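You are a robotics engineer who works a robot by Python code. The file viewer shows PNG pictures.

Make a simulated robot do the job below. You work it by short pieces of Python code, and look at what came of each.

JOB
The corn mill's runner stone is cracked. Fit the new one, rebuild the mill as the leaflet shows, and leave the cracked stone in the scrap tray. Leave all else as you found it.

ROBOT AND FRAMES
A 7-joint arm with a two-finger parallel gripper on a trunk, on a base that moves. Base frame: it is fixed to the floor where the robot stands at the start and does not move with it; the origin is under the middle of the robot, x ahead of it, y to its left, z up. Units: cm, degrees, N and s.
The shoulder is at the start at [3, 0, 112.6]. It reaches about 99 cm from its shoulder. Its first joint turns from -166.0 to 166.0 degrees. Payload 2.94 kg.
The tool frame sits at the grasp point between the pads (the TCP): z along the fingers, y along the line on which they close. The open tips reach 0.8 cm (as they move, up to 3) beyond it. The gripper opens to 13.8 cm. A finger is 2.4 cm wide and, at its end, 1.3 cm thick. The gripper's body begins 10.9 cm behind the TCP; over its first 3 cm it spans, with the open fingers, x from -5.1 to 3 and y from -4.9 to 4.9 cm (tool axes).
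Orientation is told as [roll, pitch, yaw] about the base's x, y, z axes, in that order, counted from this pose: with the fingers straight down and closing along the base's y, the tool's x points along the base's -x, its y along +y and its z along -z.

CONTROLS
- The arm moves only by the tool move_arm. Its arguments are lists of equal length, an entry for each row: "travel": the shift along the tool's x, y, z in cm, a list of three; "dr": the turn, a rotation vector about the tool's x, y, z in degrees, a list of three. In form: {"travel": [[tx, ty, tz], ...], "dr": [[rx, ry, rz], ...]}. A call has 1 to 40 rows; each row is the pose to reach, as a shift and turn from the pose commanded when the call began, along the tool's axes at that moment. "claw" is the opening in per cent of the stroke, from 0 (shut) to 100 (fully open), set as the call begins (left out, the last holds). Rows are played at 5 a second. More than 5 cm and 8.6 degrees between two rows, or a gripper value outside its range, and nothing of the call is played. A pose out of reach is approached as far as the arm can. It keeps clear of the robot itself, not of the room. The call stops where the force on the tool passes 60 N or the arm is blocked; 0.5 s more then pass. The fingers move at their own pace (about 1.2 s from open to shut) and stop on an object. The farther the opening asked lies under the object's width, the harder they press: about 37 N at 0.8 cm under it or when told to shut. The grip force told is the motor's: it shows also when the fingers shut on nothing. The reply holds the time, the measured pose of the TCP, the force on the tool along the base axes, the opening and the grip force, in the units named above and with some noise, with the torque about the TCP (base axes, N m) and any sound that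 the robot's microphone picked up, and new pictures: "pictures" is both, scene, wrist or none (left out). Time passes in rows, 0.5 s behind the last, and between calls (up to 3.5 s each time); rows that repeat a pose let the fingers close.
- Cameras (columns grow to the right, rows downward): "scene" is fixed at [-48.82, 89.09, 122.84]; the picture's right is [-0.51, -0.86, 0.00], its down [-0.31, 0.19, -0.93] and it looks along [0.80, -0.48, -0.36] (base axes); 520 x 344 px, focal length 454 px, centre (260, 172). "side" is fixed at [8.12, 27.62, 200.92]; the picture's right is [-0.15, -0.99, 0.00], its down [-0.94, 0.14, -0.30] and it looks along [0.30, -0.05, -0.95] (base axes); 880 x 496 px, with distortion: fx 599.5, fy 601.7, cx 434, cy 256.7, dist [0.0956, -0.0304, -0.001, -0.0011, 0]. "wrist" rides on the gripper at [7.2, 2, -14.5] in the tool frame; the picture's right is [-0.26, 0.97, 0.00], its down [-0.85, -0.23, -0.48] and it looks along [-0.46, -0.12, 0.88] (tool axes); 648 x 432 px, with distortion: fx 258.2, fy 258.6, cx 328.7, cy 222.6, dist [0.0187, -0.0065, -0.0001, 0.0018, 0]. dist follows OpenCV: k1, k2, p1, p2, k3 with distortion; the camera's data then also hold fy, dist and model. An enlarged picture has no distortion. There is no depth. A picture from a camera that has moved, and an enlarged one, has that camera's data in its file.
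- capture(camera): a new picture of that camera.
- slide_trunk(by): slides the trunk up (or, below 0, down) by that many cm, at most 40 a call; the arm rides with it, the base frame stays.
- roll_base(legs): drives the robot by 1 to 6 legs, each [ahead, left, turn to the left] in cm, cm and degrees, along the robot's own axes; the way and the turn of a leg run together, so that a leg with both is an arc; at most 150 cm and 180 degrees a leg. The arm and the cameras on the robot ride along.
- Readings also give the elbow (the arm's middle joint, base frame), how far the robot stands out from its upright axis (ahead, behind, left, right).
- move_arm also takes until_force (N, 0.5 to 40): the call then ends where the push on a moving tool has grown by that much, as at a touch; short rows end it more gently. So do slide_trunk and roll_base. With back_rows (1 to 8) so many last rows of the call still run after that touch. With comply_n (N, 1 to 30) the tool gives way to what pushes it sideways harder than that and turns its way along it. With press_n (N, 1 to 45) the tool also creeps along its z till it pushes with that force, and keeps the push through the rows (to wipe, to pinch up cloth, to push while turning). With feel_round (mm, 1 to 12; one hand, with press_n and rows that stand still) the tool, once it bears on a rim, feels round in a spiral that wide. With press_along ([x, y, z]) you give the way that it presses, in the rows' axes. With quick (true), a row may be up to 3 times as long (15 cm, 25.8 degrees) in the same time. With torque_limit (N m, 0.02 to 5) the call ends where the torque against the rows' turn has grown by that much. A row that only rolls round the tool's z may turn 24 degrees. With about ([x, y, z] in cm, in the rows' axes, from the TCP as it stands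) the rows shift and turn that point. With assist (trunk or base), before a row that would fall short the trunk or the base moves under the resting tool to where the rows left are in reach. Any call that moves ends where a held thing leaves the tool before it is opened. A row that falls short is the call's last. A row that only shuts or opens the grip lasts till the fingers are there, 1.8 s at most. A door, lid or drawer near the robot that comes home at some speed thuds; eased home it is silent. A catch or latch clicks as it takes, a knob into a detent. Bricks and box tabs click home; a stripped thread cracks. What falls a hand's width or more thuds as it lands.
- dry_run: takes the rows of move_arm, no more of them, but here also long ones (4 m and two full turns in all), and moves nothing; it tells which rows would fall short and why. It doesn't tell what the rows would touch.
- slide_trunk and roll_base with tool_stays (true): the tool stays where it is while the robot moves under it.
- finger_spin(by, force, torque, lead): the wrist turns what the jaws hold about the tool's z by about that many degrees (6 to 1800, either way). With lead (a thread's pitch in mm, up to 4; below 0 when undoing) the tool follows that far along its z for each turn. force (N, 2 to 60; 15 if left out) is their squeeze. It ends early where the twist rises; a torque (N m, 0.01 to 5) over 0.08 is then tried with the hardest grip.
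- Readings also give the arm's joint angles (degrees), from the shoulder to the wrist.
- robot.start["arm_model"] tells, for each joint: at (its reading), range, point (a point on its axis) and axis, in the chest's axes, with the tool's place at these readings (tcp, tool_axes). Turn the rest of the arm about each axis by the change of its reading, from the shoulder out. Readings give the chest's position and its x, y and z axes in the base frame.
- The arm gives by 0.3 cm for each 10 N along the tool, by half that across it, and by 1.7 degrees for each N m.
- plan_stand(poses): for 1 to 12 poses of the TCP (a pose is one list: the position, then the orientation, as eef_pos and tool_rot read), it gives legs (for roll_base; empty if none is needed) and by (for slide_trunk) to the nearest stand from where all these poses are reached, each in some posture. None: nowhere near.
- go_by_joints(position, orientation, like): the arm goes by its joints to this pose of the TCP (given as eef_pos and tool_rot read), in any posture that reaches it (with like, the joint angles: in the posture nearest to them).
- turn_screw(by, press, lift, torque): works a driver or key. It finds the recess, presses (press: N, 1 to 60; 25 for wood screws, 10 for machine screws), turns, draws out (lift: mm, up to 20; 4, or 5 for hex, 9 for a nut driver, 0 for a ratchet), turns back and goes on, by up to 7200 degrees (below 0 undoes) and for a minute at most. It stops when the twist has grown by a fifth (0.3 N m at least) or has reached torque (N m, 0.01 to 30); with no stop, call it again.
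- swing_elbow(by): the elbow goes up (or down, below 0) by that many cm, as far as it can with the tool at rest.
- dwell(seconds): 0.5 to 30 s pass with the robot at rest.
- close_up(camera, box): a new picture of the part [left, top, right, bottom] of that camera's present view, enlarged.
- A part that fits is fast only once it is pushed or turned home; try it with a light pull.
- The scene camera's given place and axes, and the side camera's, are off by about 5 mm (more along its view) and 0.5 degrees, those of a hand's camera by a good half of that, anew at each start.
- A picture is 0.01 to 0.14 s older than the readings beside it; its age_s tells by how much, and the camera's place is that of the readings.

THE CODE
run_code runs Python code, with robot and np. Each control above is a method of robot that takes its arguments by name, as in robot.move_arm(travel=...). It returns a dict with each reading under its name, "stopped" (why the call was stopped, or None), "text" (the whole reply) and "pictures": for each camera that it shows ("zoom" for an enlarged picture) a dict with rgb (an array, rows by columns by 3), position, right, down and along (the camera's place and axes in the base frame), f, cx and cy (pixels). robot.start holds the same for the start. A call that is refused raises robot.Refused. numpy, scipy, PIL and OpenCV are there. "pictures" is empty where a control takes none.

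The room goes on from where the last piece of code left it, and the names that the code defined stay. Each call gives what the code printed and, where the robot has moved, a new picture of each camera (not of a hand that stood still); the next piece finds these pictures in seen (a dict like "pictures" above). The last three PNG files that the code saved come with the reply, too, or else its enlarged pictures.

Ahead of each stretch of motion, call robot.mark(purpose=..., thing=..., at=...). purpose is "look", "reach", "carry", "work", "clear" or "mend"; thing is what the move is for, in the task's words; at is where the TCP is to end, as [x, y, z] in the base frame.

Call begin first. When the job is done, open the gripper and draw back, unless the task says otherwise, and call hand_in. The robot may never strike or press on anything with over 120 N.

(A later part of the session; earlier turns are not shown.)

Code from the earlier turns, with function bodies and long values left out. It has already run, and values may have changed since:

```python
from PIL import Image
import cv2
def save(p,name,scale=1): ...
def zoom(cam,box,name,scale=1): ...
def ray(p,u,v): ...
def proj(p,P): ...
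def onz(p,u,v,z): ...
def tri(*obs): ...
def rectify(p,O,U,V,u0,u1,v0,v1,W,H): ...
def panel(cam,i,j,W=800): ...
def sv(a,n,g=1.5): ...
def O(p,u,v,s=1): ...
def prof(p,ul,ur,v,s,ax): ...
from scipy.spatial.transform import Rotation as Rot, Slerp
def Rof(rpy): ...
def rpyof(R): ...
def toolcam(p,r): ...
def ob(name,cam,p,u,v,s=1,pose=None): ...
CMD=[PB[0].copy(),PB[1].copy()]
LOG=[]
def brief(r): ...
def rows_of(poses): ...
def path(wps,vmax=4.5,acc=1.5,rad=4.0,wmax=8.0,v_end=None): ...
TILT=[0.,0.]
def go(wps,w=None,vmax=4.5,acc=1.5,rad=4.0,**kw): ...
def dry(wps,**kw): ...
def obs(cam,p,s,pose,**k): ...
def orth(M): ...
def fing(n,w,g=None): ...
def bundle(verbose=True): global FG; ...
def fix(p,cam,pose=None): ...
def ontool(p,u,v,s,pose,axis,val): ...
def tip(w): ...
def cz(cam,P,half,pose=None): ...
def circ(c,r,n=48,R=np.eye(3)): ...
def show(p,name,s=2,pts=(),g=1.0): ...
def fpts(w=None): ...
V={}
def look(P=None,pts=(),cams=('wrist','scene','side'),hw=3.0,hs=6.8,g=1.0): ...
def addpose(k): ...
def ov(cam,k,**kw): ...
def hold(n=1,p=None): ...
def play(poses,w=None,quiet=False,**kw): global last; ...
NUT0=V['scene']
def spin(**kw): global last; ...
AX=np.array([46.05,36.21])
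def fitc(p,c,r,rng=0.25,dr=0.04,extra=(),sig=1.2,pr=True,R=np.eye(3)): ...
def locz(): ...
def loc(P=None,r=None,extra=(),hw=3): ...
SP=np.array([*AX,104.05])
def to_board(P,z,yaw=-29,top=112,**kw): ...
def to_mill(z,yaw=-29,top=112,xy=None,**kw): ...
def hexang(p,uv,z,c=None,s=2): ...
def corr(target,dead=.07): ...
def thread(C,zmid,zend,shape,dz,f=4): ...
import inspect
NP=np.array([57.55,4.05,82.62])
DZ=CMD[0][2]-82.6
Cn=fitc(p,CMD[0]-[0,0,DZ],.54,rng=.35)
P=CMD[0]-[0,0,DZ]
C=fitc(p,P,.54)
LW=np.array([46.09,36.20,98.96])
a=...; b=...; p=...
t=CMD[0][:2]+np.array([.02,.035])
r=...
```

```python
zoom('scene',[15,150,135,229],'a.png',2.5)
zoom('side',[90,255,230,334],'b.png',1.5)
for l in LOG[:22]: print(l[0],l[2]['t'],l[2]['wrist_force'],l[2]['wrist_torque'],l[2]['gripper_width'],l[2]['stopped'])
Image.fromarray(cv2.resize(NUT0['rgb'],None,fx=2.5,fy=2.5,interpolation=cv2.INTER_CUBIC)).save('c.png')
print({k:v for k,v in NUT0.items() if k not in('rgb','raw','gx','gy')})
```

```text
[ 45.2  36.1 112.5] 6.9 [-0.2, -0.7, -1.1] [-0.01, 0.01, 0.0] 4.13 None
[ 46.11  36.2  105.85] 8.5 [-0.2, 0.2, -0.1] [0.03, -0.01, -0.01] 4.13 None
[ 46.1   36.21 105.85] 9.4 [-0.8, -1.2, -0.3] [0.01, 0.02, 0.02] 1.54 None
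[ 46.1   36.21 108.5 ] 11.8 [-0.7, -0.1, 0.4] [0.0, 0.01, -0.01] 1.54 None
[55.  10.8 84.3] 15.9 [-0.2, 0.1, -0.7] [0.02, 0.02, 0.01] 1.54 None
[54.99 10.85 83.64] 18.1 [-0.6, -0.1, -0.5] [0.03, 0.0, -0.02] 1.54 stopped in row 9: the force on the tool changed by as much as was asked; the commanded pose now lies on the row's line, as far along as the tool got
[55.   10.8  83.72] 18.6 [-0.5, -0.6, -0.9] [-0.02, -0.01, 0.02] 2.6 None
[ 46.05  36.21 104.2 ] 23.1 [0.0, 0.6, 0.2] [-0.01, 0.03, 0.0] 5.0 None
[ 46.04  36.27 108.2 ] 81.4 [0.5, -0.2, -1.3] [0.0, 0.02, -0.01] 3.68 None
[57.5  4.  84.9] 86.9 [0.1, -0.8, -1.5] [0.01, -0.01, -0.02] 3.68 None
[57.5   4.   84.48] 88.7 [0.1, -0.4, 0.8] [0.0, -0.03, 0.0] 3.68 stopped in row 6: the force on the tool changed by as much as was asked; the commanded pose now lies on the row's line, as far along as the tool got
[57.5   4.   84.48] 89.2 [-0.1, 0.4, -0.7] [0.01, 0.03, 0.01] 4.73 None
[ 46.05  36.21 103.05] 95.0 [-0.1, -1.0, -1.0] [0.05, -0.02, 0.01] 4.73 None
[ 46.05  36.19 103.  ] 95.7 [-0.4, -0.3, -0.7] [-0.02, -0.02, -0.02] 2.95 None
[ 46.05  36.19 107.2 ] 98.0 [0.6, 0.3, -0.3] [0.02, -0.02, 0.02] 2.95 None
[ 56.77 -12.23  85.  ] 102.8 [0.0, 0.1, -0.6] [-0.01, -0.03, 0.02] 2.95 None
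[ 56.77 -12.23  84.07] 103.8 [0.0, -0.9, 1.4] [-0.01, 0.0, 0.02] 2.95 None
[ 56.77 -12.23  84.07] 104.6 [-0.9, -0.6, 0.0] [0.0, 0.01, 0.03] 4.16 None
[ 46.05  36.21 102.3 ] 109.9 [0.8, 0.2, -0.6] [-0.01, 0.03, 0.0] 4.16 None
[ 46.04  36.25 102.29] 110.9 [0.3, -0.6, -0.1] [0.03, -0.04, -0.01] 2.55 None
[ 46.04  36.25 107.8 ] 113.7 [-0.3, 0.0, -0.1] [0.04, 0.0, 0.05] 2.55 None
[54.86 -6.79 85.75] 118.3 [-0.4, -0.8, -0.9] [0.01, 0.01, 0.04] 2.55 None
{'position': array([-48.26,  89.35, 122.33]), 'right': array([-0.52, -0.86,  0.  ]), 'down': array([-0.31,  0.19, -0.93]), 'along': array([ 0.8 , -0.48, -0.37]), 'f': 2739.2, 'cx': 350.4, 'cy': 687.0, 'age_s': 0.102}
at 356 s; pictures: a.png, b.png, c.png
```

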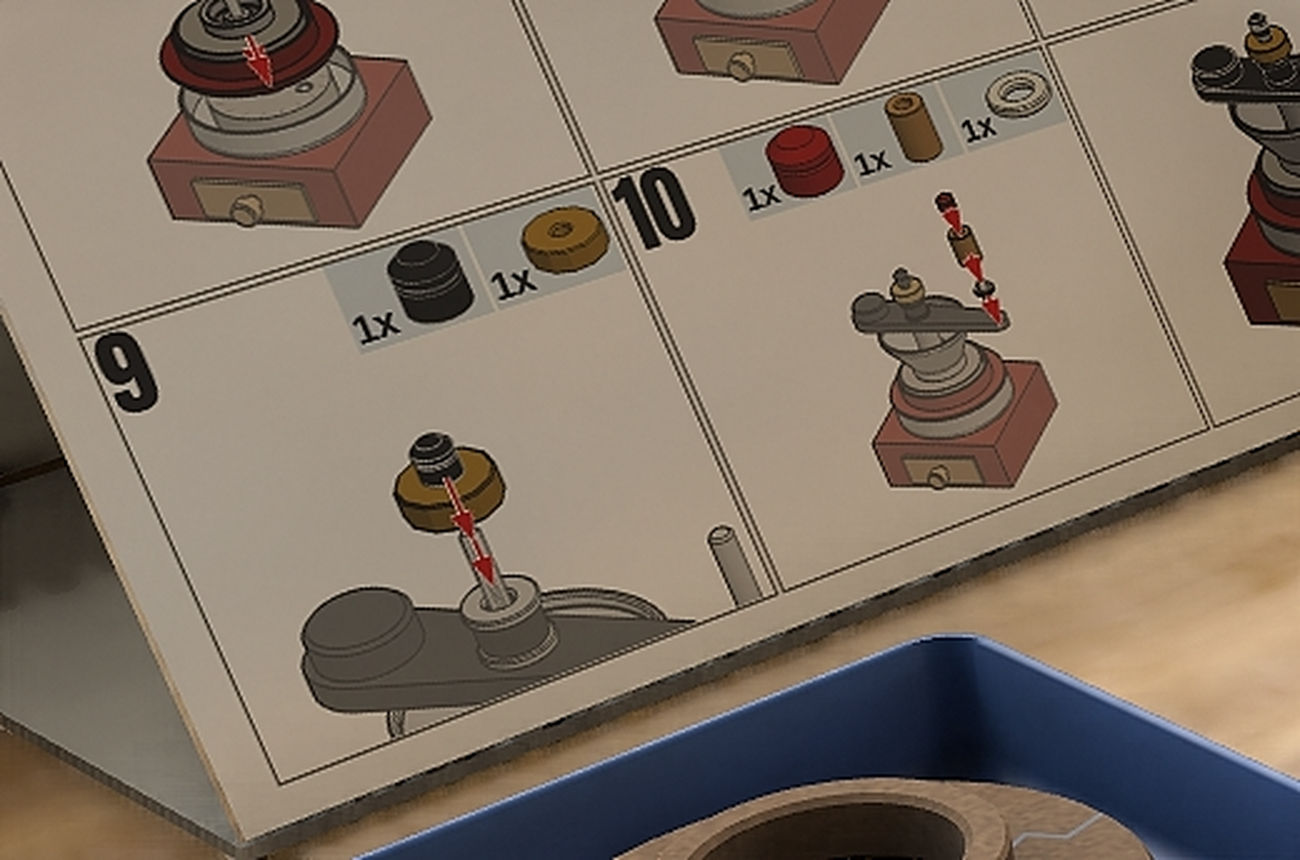

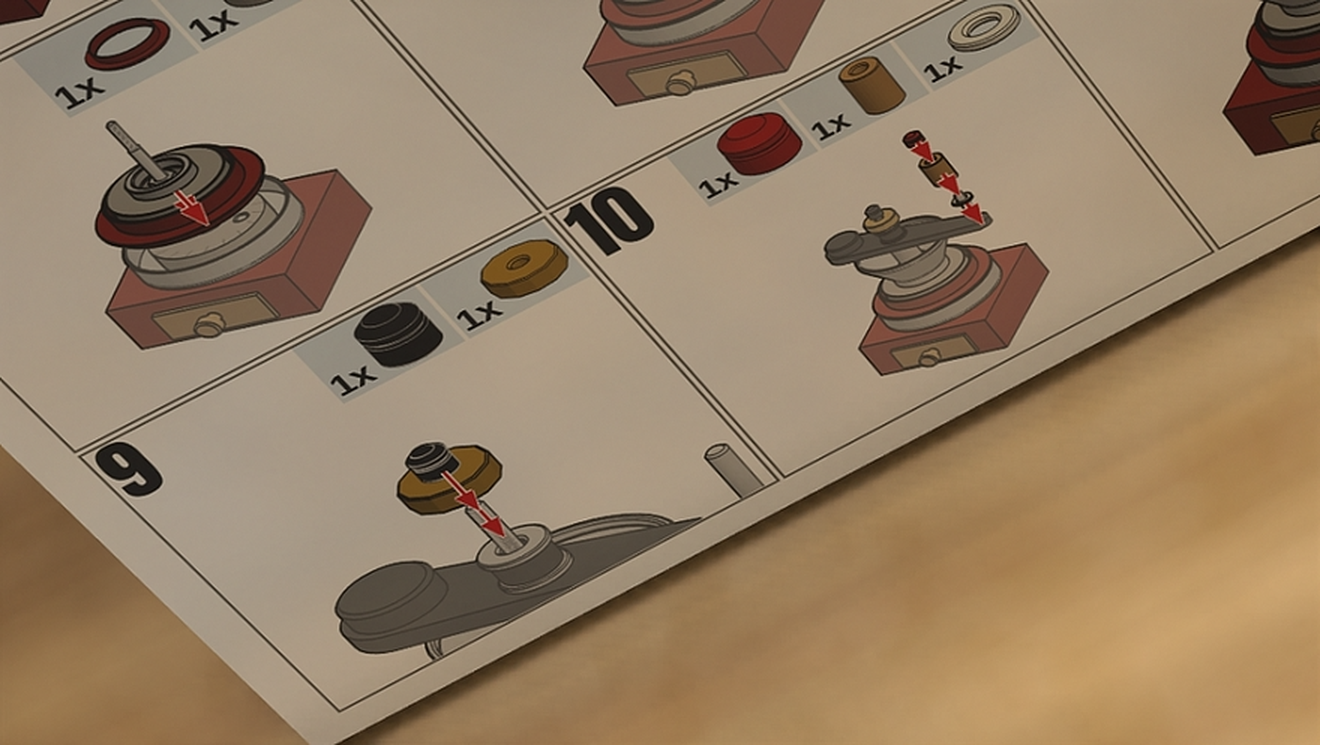

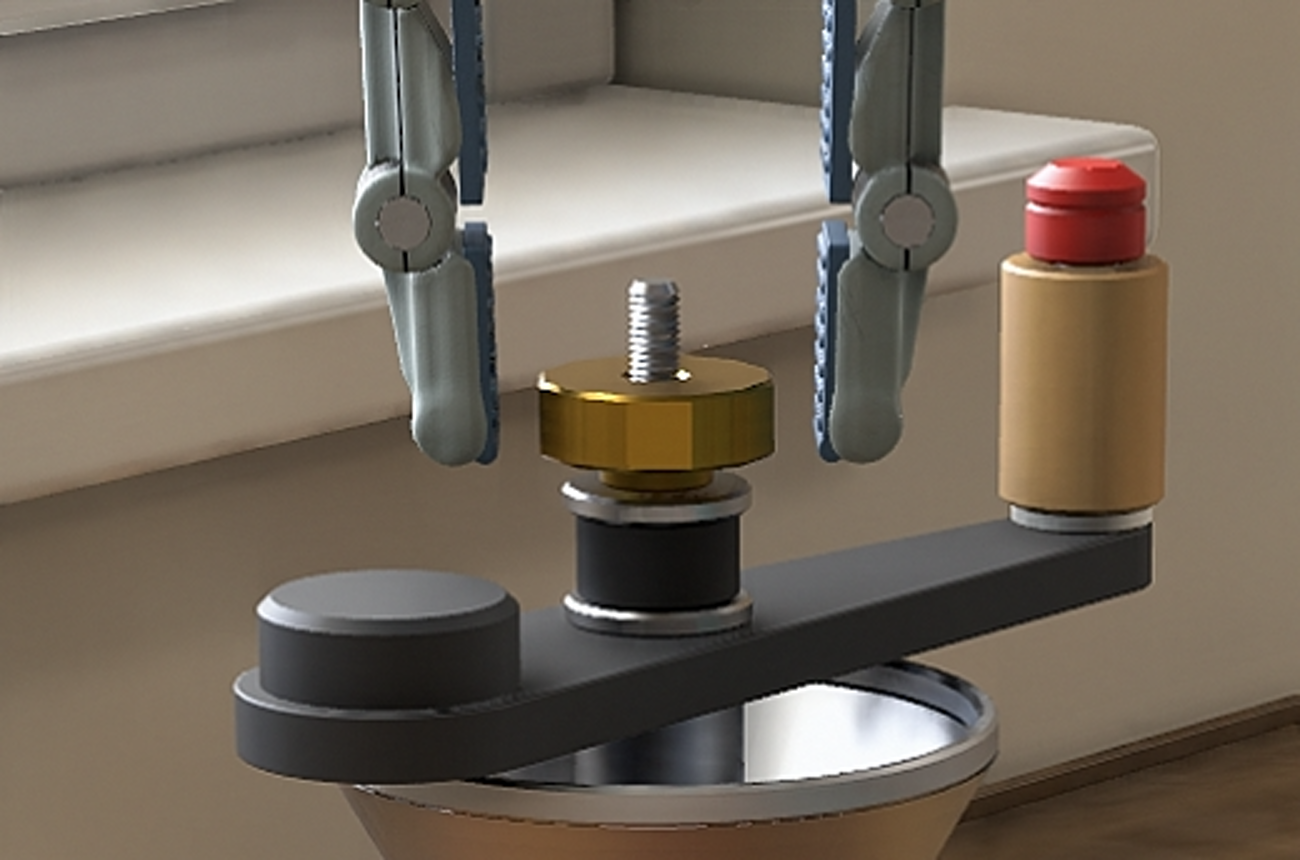

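```python
robot.mark(purpose='work',thing='brass thumb nut',at=[46.05,36.21,104.2])
r=spin(by=1800,force=18,lead=1.25,torque=0.25)
print(r['text'])
look(cams=('wrist','scene'));zoom('scene',[205,62,292,119],'c.png',2.5);
```

```text
t 414.5 cmd [ 46.04  36.2  104.41] [0.   0.   1.03] pos [46.12, 36.15, 104.41] [0.1, -0.6, 1.2] F [0.4, 0.7, 0.6] T [0.04, -0.02, 0.0] w 5.5 0.1 stop: the twist at the wrist rose to the torque asked for
   > mean force: [0.0, 0.0, 0.14]
   > fingers rolled: 1442.0
   > strokes: 11
   > stopped: the twist at the wrist rose to the torque asked for
t: 414.5
eef_pos: [46.12, 36.15, 104.41]
tool_rot: [0.1, -0.6, 1.2]
wrist_force: [0.4, 0.7, 0.6]
mean force: [0.0, 0.0, 0.14]
wrist_torque: [0.04, -0.02, 0.0]
gripper_width: 5.5
gripper_force: 0.1
joint angles: [-21.3, 18.5, 9.8, 100.9, -3.8, 60.3, 31.3]
elbow: [18.21, 19.05, 145.87]
trunk travel left (down, up): [-34.6, 10.7]
robot x, y, heading: [1.81, 12.83, 0.2]
stands out: [49.0, 28.3, 28.8, 28.3]
chest position: [2.05, 13.27, 112.79]
chest axes: [[1.0, 0.0, 0.0], [0.0, 1.0, 0.0], [0.0, 0.0, 1.0]]
fingers rolled: 1442.0
strokes: 11
stopped: the twist at the wrist rose to the torque asked for
at 415 s; pictures: scene, wrist, side, a.png, b.png, c.png
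```

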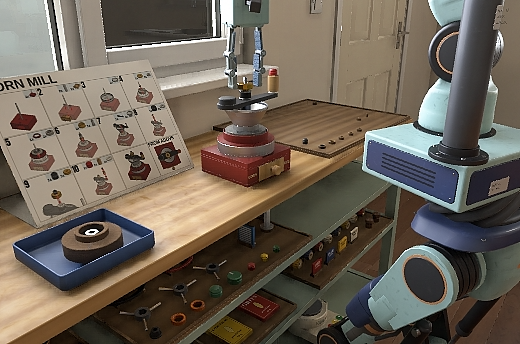

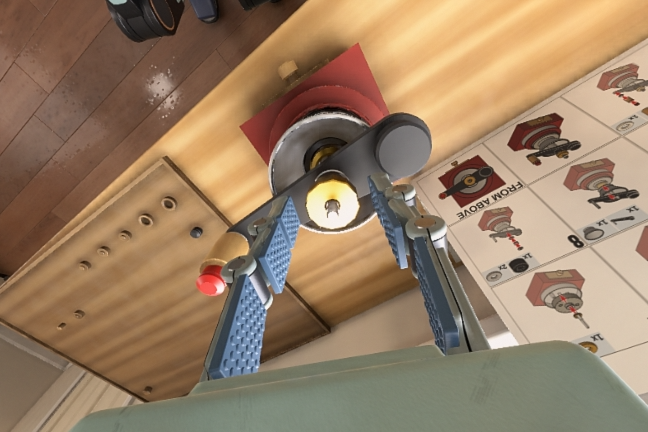

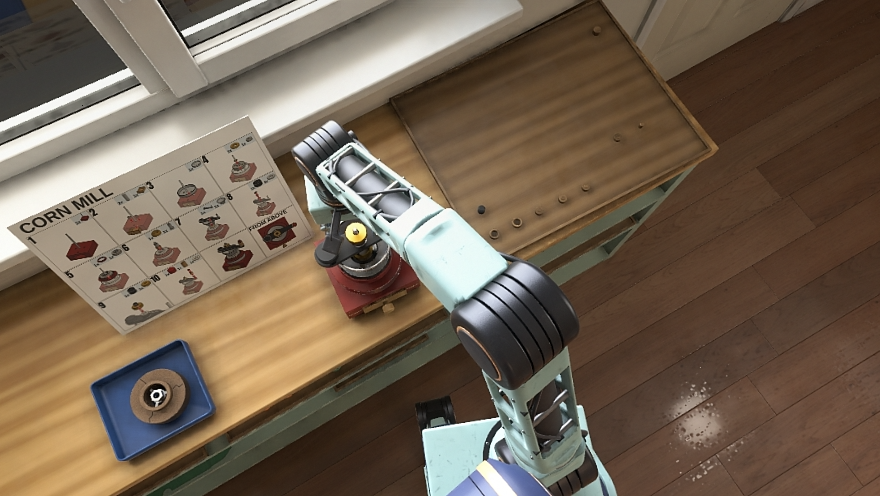

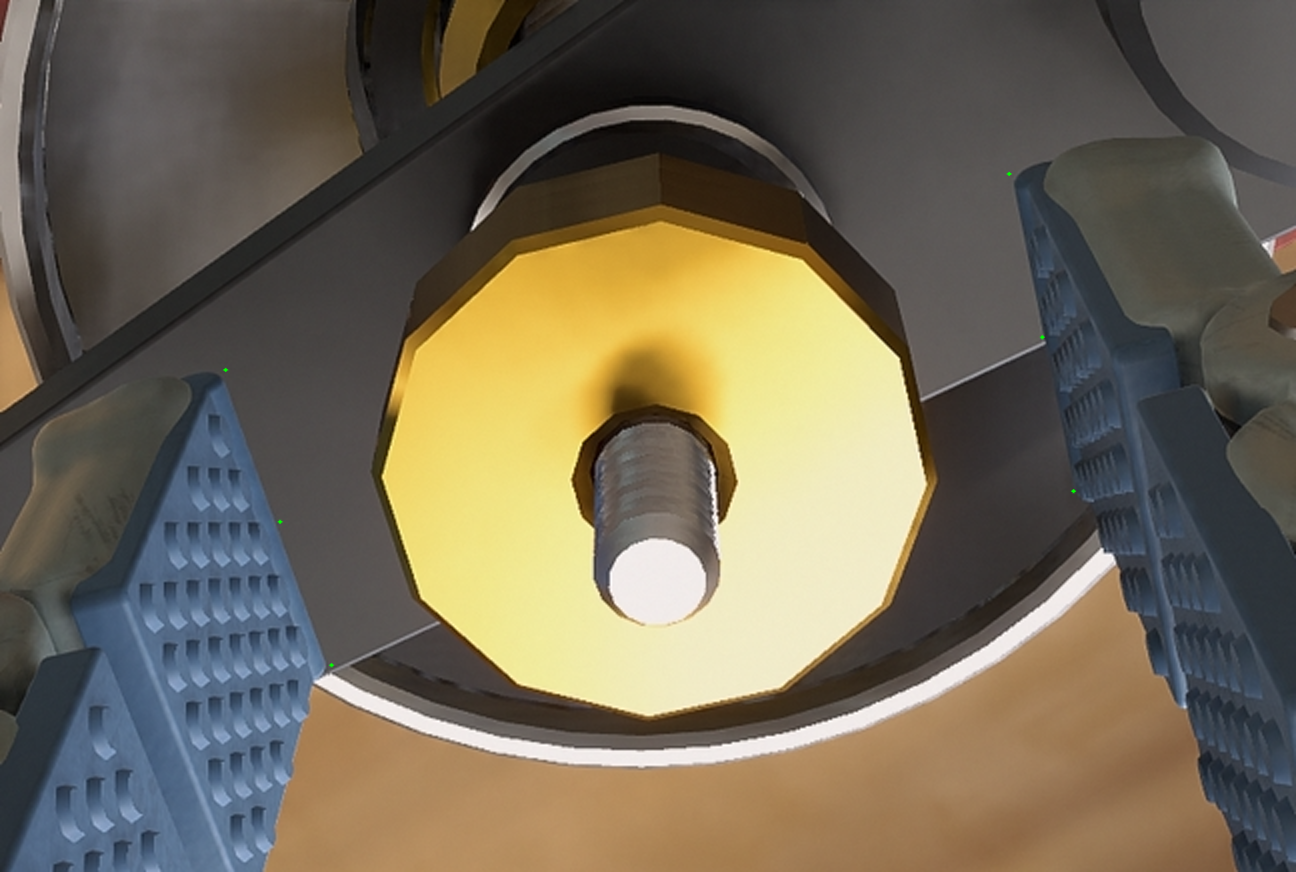

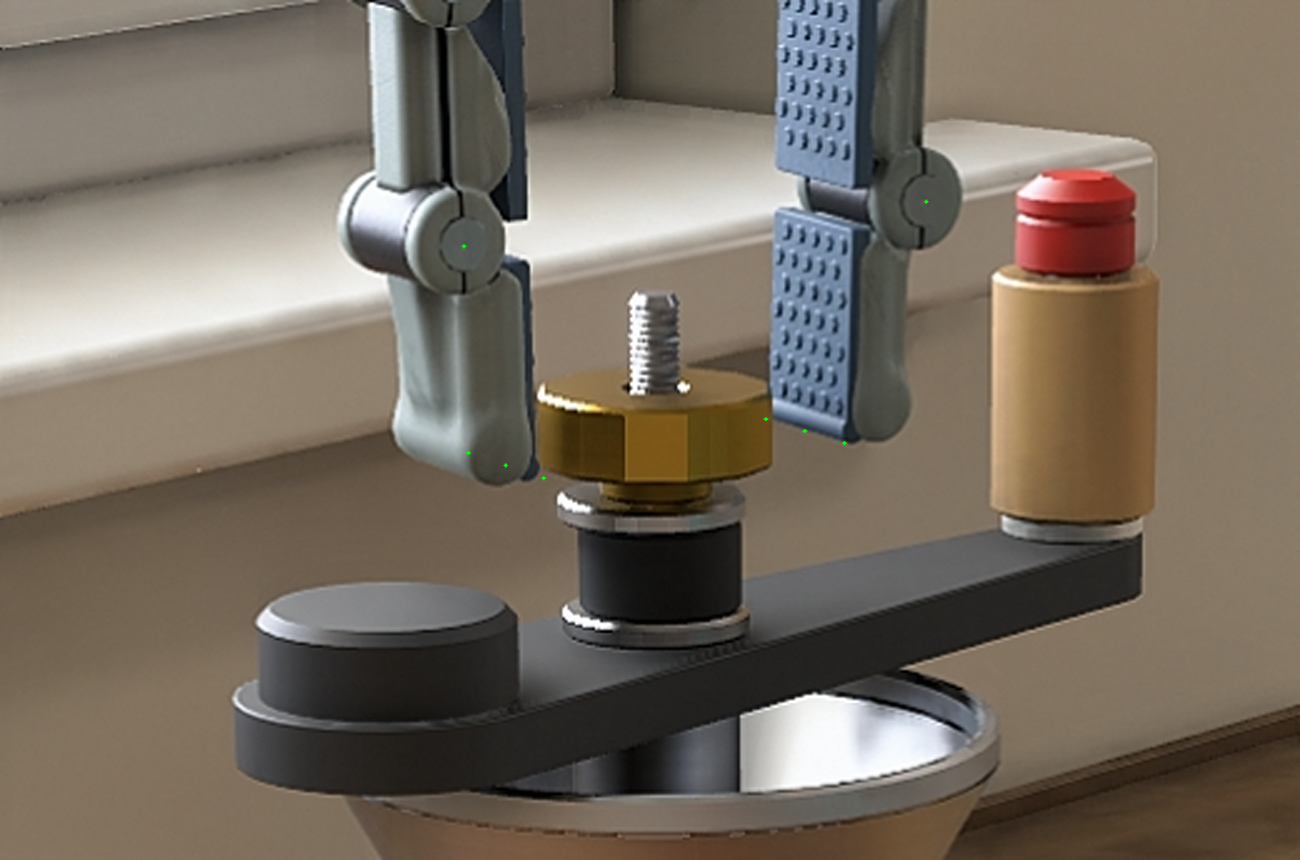

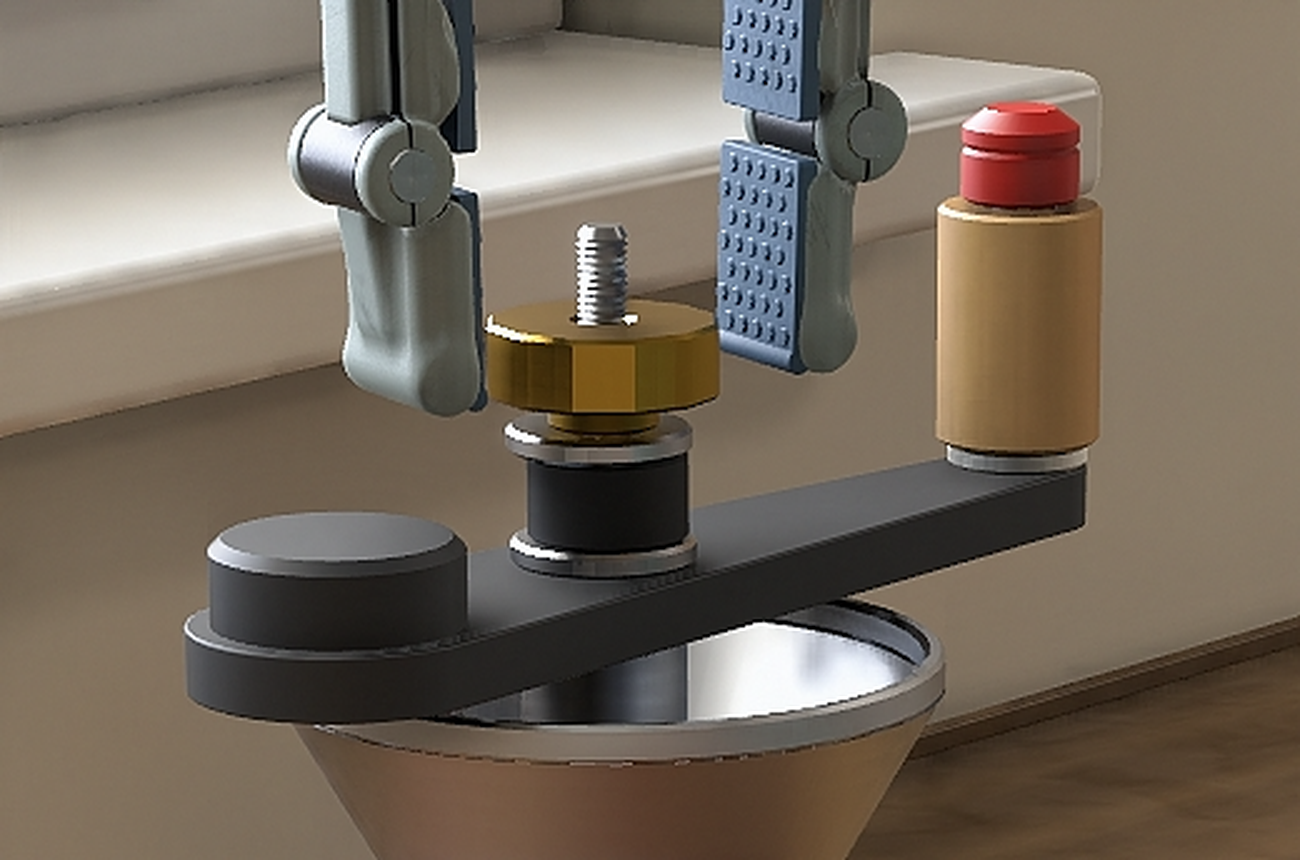

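```python
KP=np.array([55.03,10.88,82.35])
robot.mark(purpose='reach',thing='black cap',at=[55.03,10.88,83.8])
x,y=CMD[0][:2];y0=rpyof(CMD[1])[2]
to_board(KP,86.4,w=4.6)
loc()
p=cz('wrist',KP,3);Ck=fitc(p,KP,.47,rng=.35)
show(p,'a.png',2,[fpts(),circ(Ck,.47,30),circ(Ck-[0,0,.4],.8,40)])
V['wrist']=p
V['scene']=cz('scene',KP+[0,0,1],6.8);show(V['scene'],'b.png',2.5,[fpts(),circ(Ck,.47,10)])
```

```text
t 418.7 cmd [55.03 10.88 86.4 ] [  0.   0. -29.] pos [55.2, 10.95, 86.54] [0.3, -0.4, -28.6] F [-0.3, -0.6, -0.7] T [0.0, 0.01, 0.0] w 4.58 0.0 stop: None
   > joints allow a turn about the tool's z of: [190.0, -240.0]
joints dy,dz [0.13 0.18 0.24 0.06] [0.14 0.18 0.15 0.11]
hand at [55.1  11.01 86.55] shift [0.07 0.13 0.15]
fit [54.86 10.95 82.35] d [-0.17  0.07] r 0.479 score 1.34
at 419 s; pictures: scene, wrist, side, a.png, b.png
```

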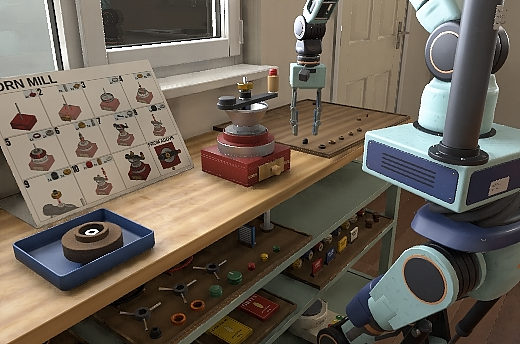

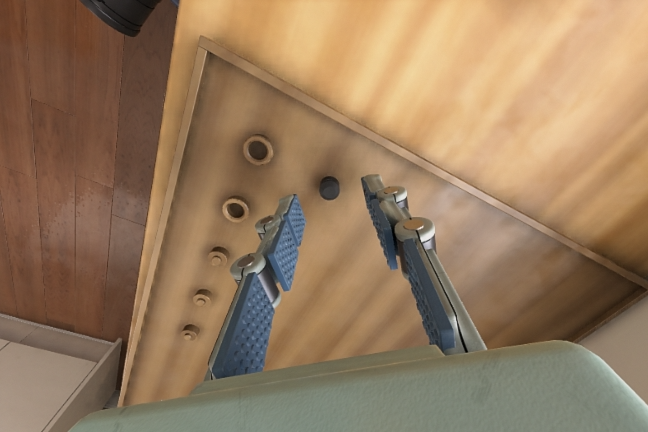

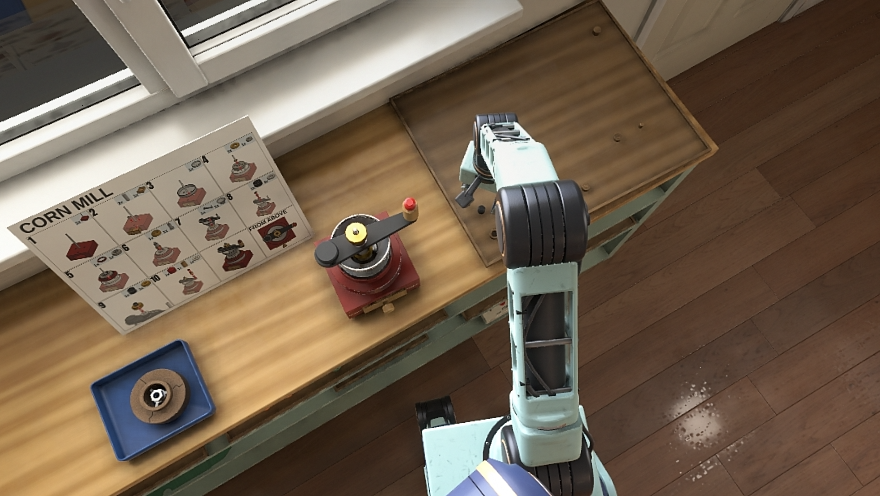

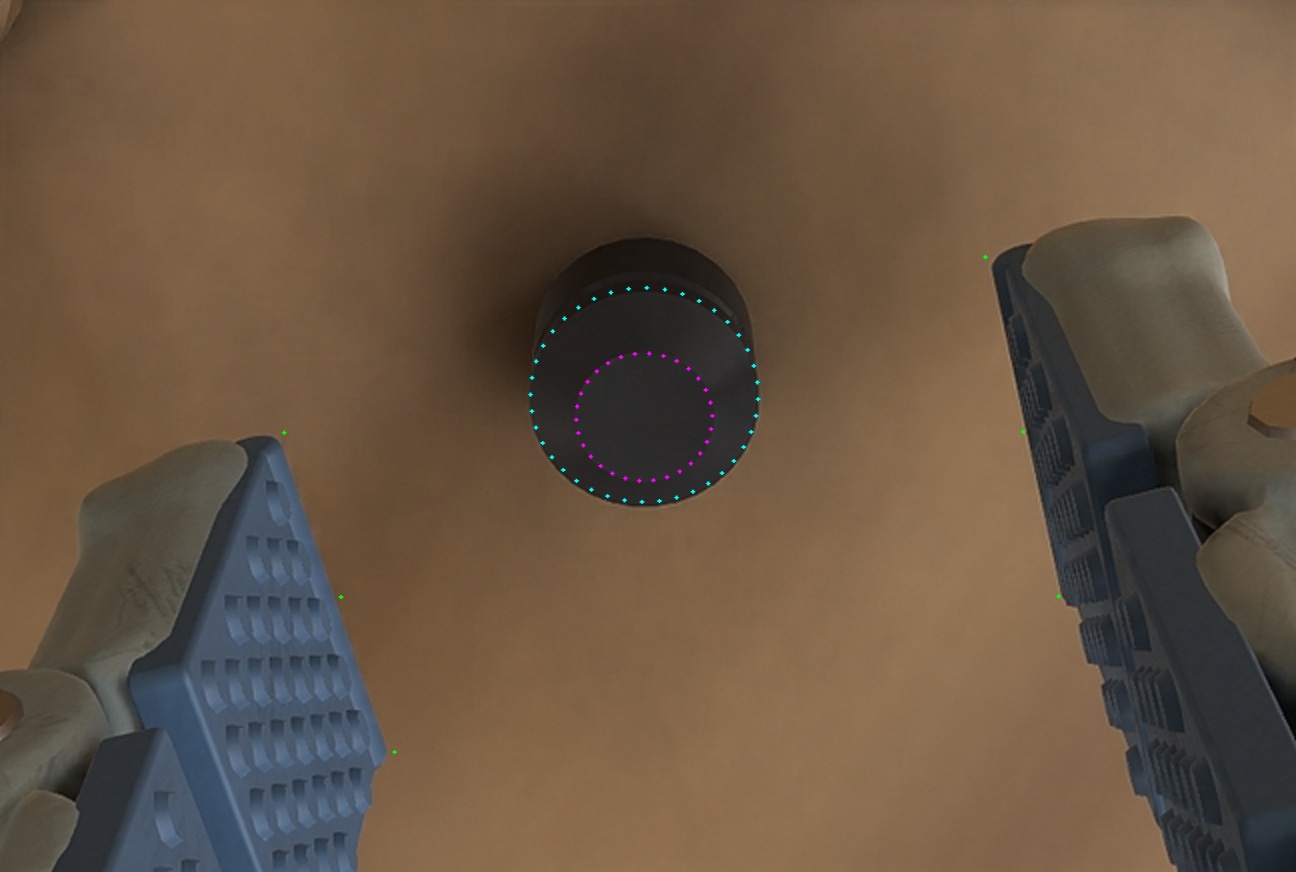

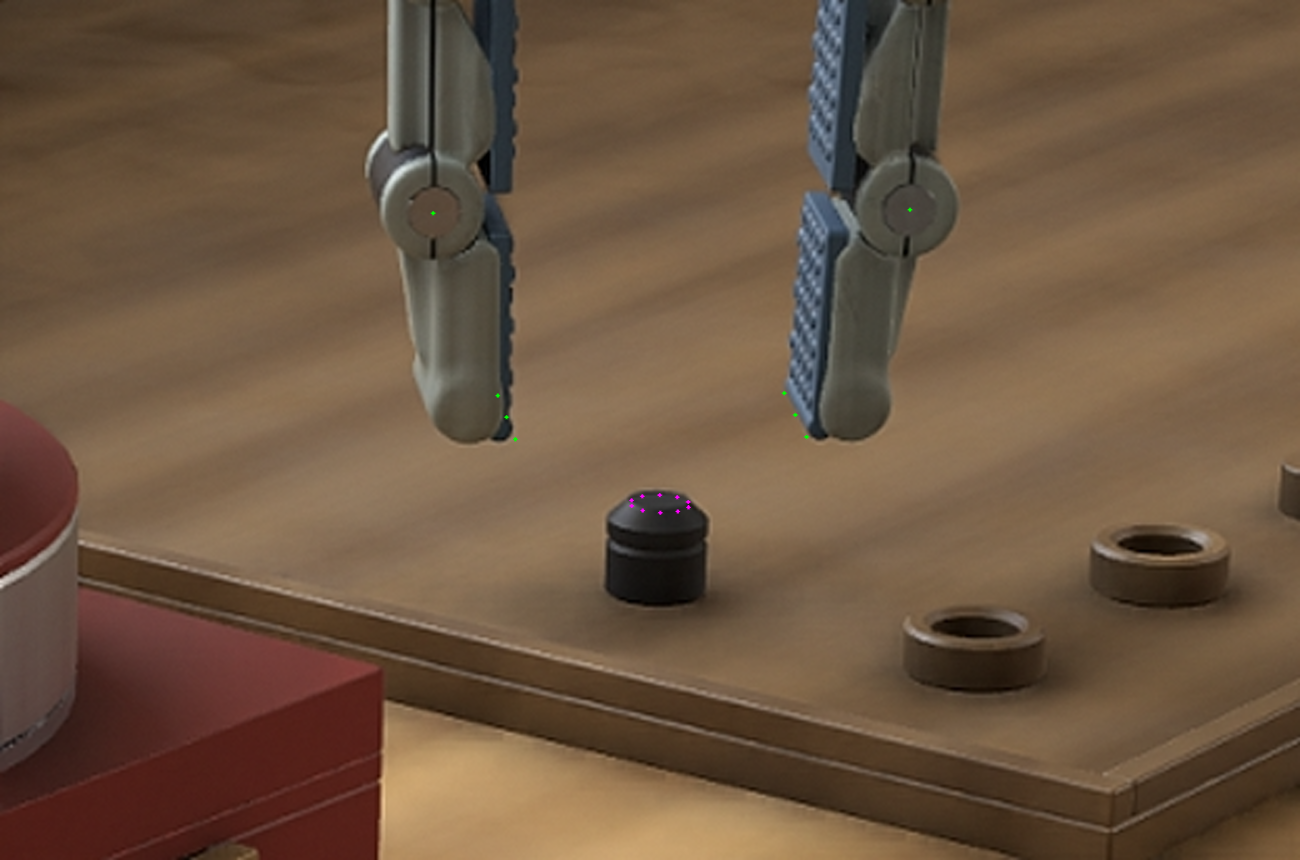

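```python
CMD[1]=Rof([0.2,-0.43,-28.8])
loc(KP,.47)
Ck=fitc(cz('wrist',KP,3),KP,.47,extra=[(-.37,.8),(-1.45,.8)])
t=corr(Ck[:2]);print(t)
R0=CMD[1].copy();R1=Rof([0,0,-29]);p0=CMD[0].copy();p1=np.array([*t,83.92])
rv=Rot.from_matrix(R0.T@R1).as_rotvec()
poses=[(p0+(p1-p0)*np.array([a,a,s]),R0@Rot.from_rotvec(rv*a).as_matrix()) for s,a in ((.2,.35),(.55,.75),(.85,1),(1,1))]
play(poses,w=3.0)
loc(KP,.47)
look(cams=('wrist','scene'),pts=[circ(KP,.47,16)])
```

```text
joints dy,dz [ 0.01  0.07  0.13 -0.08] [ 0.06  0.02  0.02 -0.05]
fit [54.91 10.97 82.35] d [-0.12  0.09] r 0.480 score 1.46
hand at [55.24 10.95 86.56] shift [ 0.13 -0.07  0.01]
fit [55.04 10.87 82.35] d [ 0.01 -0.01] r 0.480 score 6.44
[55.1  10.89]
Traceback (most recent call last):
  File "code81", line 8, in <module>
    play(poses,w=3.0)
    ~~~~^^^^^^^^^^^^^
  File "code20", line 7, in play
    r=robot.move_arm(travel=tr,dr=dr,**kw); last=r
Refused: row 1 steps farther than a row can; nothing moved
at 419 s; pictures: scene, wrist, side, 496_zoom.png, 497_zoom.png, 498_zoom.png
```

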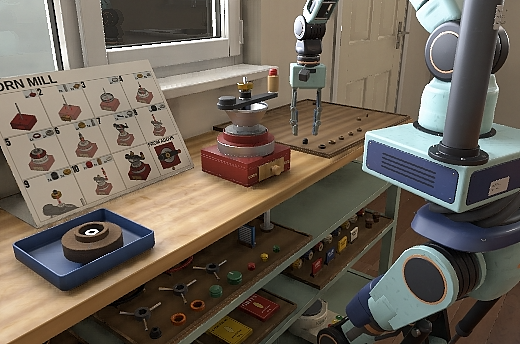

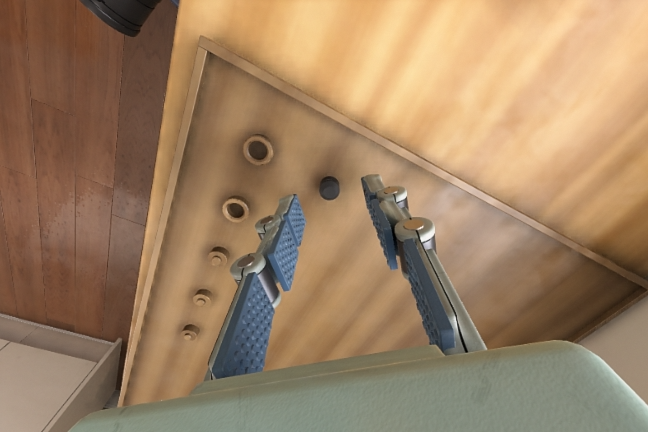

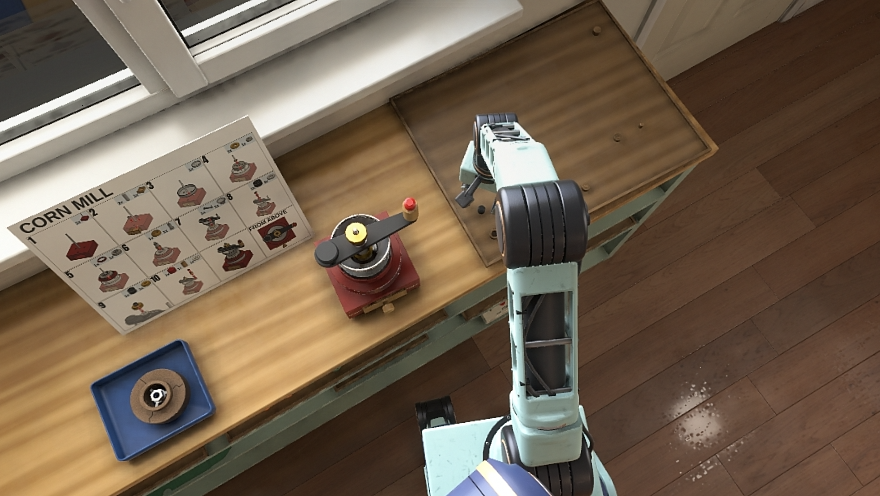

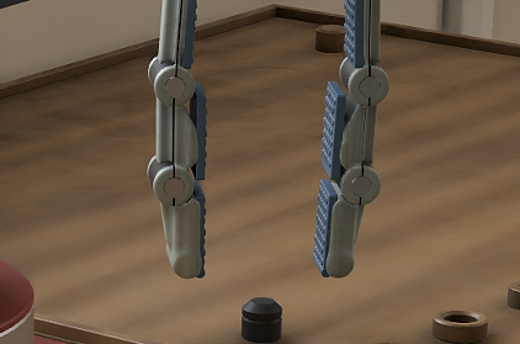

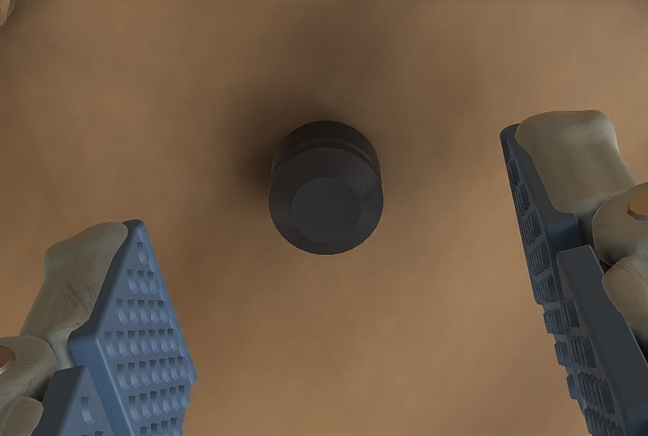

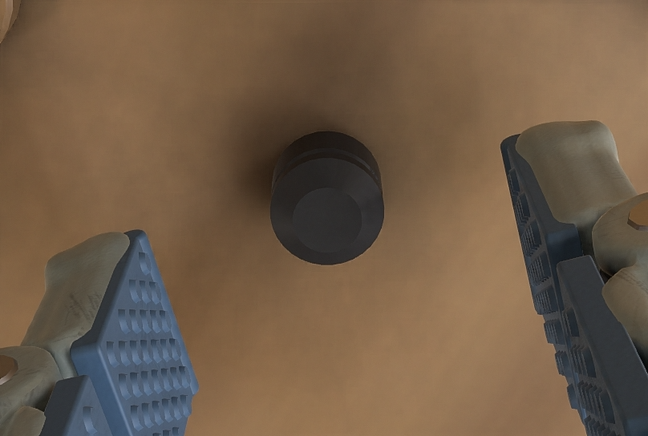

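```python
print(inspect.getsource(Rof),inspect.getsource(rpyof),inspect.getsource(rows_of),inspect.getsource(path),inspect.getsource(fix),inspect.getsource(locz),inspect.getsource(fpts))
import types
used={}
for n,f in list(globals().items()):
    if isinstance(f,types.FunctionType) and f.__globals__ is globals():
        for g in ('R0','R1','p0','p1','rv','poses','t','NP','KP','LW','S','x','y','y0','a','b','c','d','s'):
            if g in f.__code__.co_names: used.setdefault(g,[]).append(n)
print(used); print(R0)
```

```text
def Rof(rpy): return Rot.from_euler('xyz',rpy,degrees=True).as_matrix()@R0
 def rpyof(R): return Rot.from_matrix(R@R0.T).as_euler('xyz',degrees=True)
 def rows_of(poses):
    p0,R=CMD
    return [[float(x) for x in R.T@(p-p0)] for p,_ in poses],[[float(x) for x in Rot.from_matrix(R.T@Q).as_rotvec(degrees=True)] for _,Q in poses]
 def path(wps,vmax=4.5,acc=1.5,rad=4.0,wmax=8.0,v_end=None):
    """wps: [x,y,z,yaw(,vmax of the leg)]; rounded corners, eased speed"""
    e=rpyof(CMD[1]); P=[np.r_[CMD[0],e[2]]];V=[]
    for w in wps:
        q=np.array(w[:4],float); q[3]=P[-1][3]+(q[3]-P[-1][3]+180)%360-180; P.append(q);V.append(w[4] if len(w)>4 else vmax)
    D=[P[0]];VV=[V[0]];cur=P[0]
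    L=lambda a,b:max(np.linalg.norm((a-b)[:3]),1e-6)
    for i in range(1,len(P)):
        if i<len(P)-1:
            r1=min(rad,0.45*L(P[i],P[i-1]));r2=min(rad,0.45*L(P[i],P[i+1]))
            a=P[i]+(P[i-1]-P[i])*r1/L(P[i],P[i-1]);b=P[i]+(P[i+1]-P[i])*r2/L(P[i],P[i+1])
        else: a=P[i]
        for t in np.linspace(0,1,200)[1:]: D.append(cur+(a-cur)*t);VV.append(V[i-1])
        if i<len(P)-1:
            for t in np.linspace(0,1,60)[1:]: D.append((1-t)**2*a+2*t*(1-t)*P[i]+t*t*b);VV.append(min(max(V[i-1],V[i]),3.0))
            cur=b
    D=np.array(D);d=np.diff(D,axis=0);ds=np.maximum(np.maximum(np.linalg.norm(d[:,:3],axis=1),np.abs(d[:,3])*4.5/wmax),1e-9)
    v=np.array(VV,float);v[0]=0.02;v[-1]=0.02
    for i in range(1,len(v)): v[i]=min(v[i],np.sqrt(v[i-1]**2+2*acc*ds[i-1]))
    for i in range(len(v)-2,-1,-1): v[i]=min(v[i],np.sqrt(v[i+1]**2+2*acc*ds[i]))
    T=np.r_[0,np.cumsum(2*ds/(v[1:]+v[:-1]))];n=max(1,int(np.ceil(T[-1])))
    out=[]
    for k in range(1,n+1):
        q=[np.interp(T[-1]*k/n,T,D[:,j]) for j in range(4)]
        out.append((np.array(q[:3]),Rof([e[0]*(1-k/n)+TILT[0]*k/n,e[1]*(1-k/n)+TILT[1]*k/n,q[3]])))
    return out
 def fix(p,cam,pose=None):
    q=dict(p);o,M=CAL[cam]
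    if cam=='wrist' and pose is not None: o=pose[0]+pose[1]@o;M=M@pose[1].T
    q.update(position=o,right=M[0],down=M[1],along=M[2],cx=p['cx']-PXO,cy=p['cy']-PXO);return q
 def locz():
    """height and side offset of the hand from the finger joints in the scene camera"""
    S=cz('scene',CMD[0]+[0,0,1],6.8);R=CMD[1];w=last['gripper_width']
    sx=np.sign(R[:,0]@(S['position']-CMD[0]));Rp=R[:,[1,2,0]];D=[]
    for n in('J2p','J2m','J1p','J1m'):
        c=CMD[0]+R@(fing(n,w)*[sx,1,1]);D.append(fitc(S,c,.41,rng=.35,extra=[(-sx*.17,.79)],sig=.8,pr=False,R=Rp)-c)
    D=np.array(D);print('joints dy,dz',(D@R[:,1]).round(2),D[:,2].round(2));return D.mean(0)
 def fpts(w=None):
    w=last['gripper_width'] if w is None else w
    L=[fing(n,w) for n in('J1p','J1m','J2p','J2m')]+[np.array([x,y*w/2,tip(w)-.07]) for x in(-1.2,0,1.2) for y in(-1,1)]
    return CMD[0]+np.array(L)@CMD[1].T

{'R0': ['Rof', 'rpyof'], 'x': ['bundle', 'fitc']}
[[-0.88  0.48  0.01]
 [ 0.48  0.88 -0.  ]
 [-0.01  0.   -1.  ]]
at 419 s; pictures: none, as the robot has not moved
```

```python
R0=np.diag([-1.,1.,-1.])
print(rpyof(CMD[1]),TILT,CMD[0])
assert np.allclose(rpyof(CMD[1]),[.2,-.43,-28.8],atol=.01)
ps=path([[*t,85.6,-29],[*t,83.92,-29]],1.0,.6,.01);print(np.round(rows_of(ps),2))
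play(ps,w=3.0)
loc(KP,.47)
look(cams=('wrist','scene'),pts=[circ(KP,.47,16)])
```

```text
[  0.2   -0.43 -28.8 ] [0.0, 0.0] [55.24 10.95 86.56]
[[[ 0.02 -0.03  0.23]
  [ 0.09 -0.11  0.89]
  [ 0.11 -0.12  1.74]
  [ 0.11 -0.12  2.4 ]
  [ 0.11 -0.12  2.64]]

 [[ 0.04  0.09  0.05]
  [ 0.08  0.17  0.19]
  [ 0.12  0.26  0.2 ]
  [ 0.16  0.34  0.2 ]
  [ 0.2   0.43  0.2 ]]]
t 420.0 cmd [55.1  10.89 83.92] [  0.   0. -29.] pos [55.21, 10.82, 84.02] [0.3, 0.0, -29.3] F [0.2, -0.5, -0.1] T [0.04, -0.01, 0.0] w 3.02 0.0 stop: None
   > joints allow a turn about the tool's z of: [190.0, -240.0]
joints dy,dz [-0.08 -0.01  0.03 -0.16] [ 0.1   0.04  0.06 -0.04]
fit [55.01 10.87 82.35] d [-0.02 -0.01] r 0.481 score 1.44
hand at [55.09 10.85 83.96] shift [-0.01 -0.04  0.04]
at 420 s; pictures: scene, wrist, side, a.png, b.png
```

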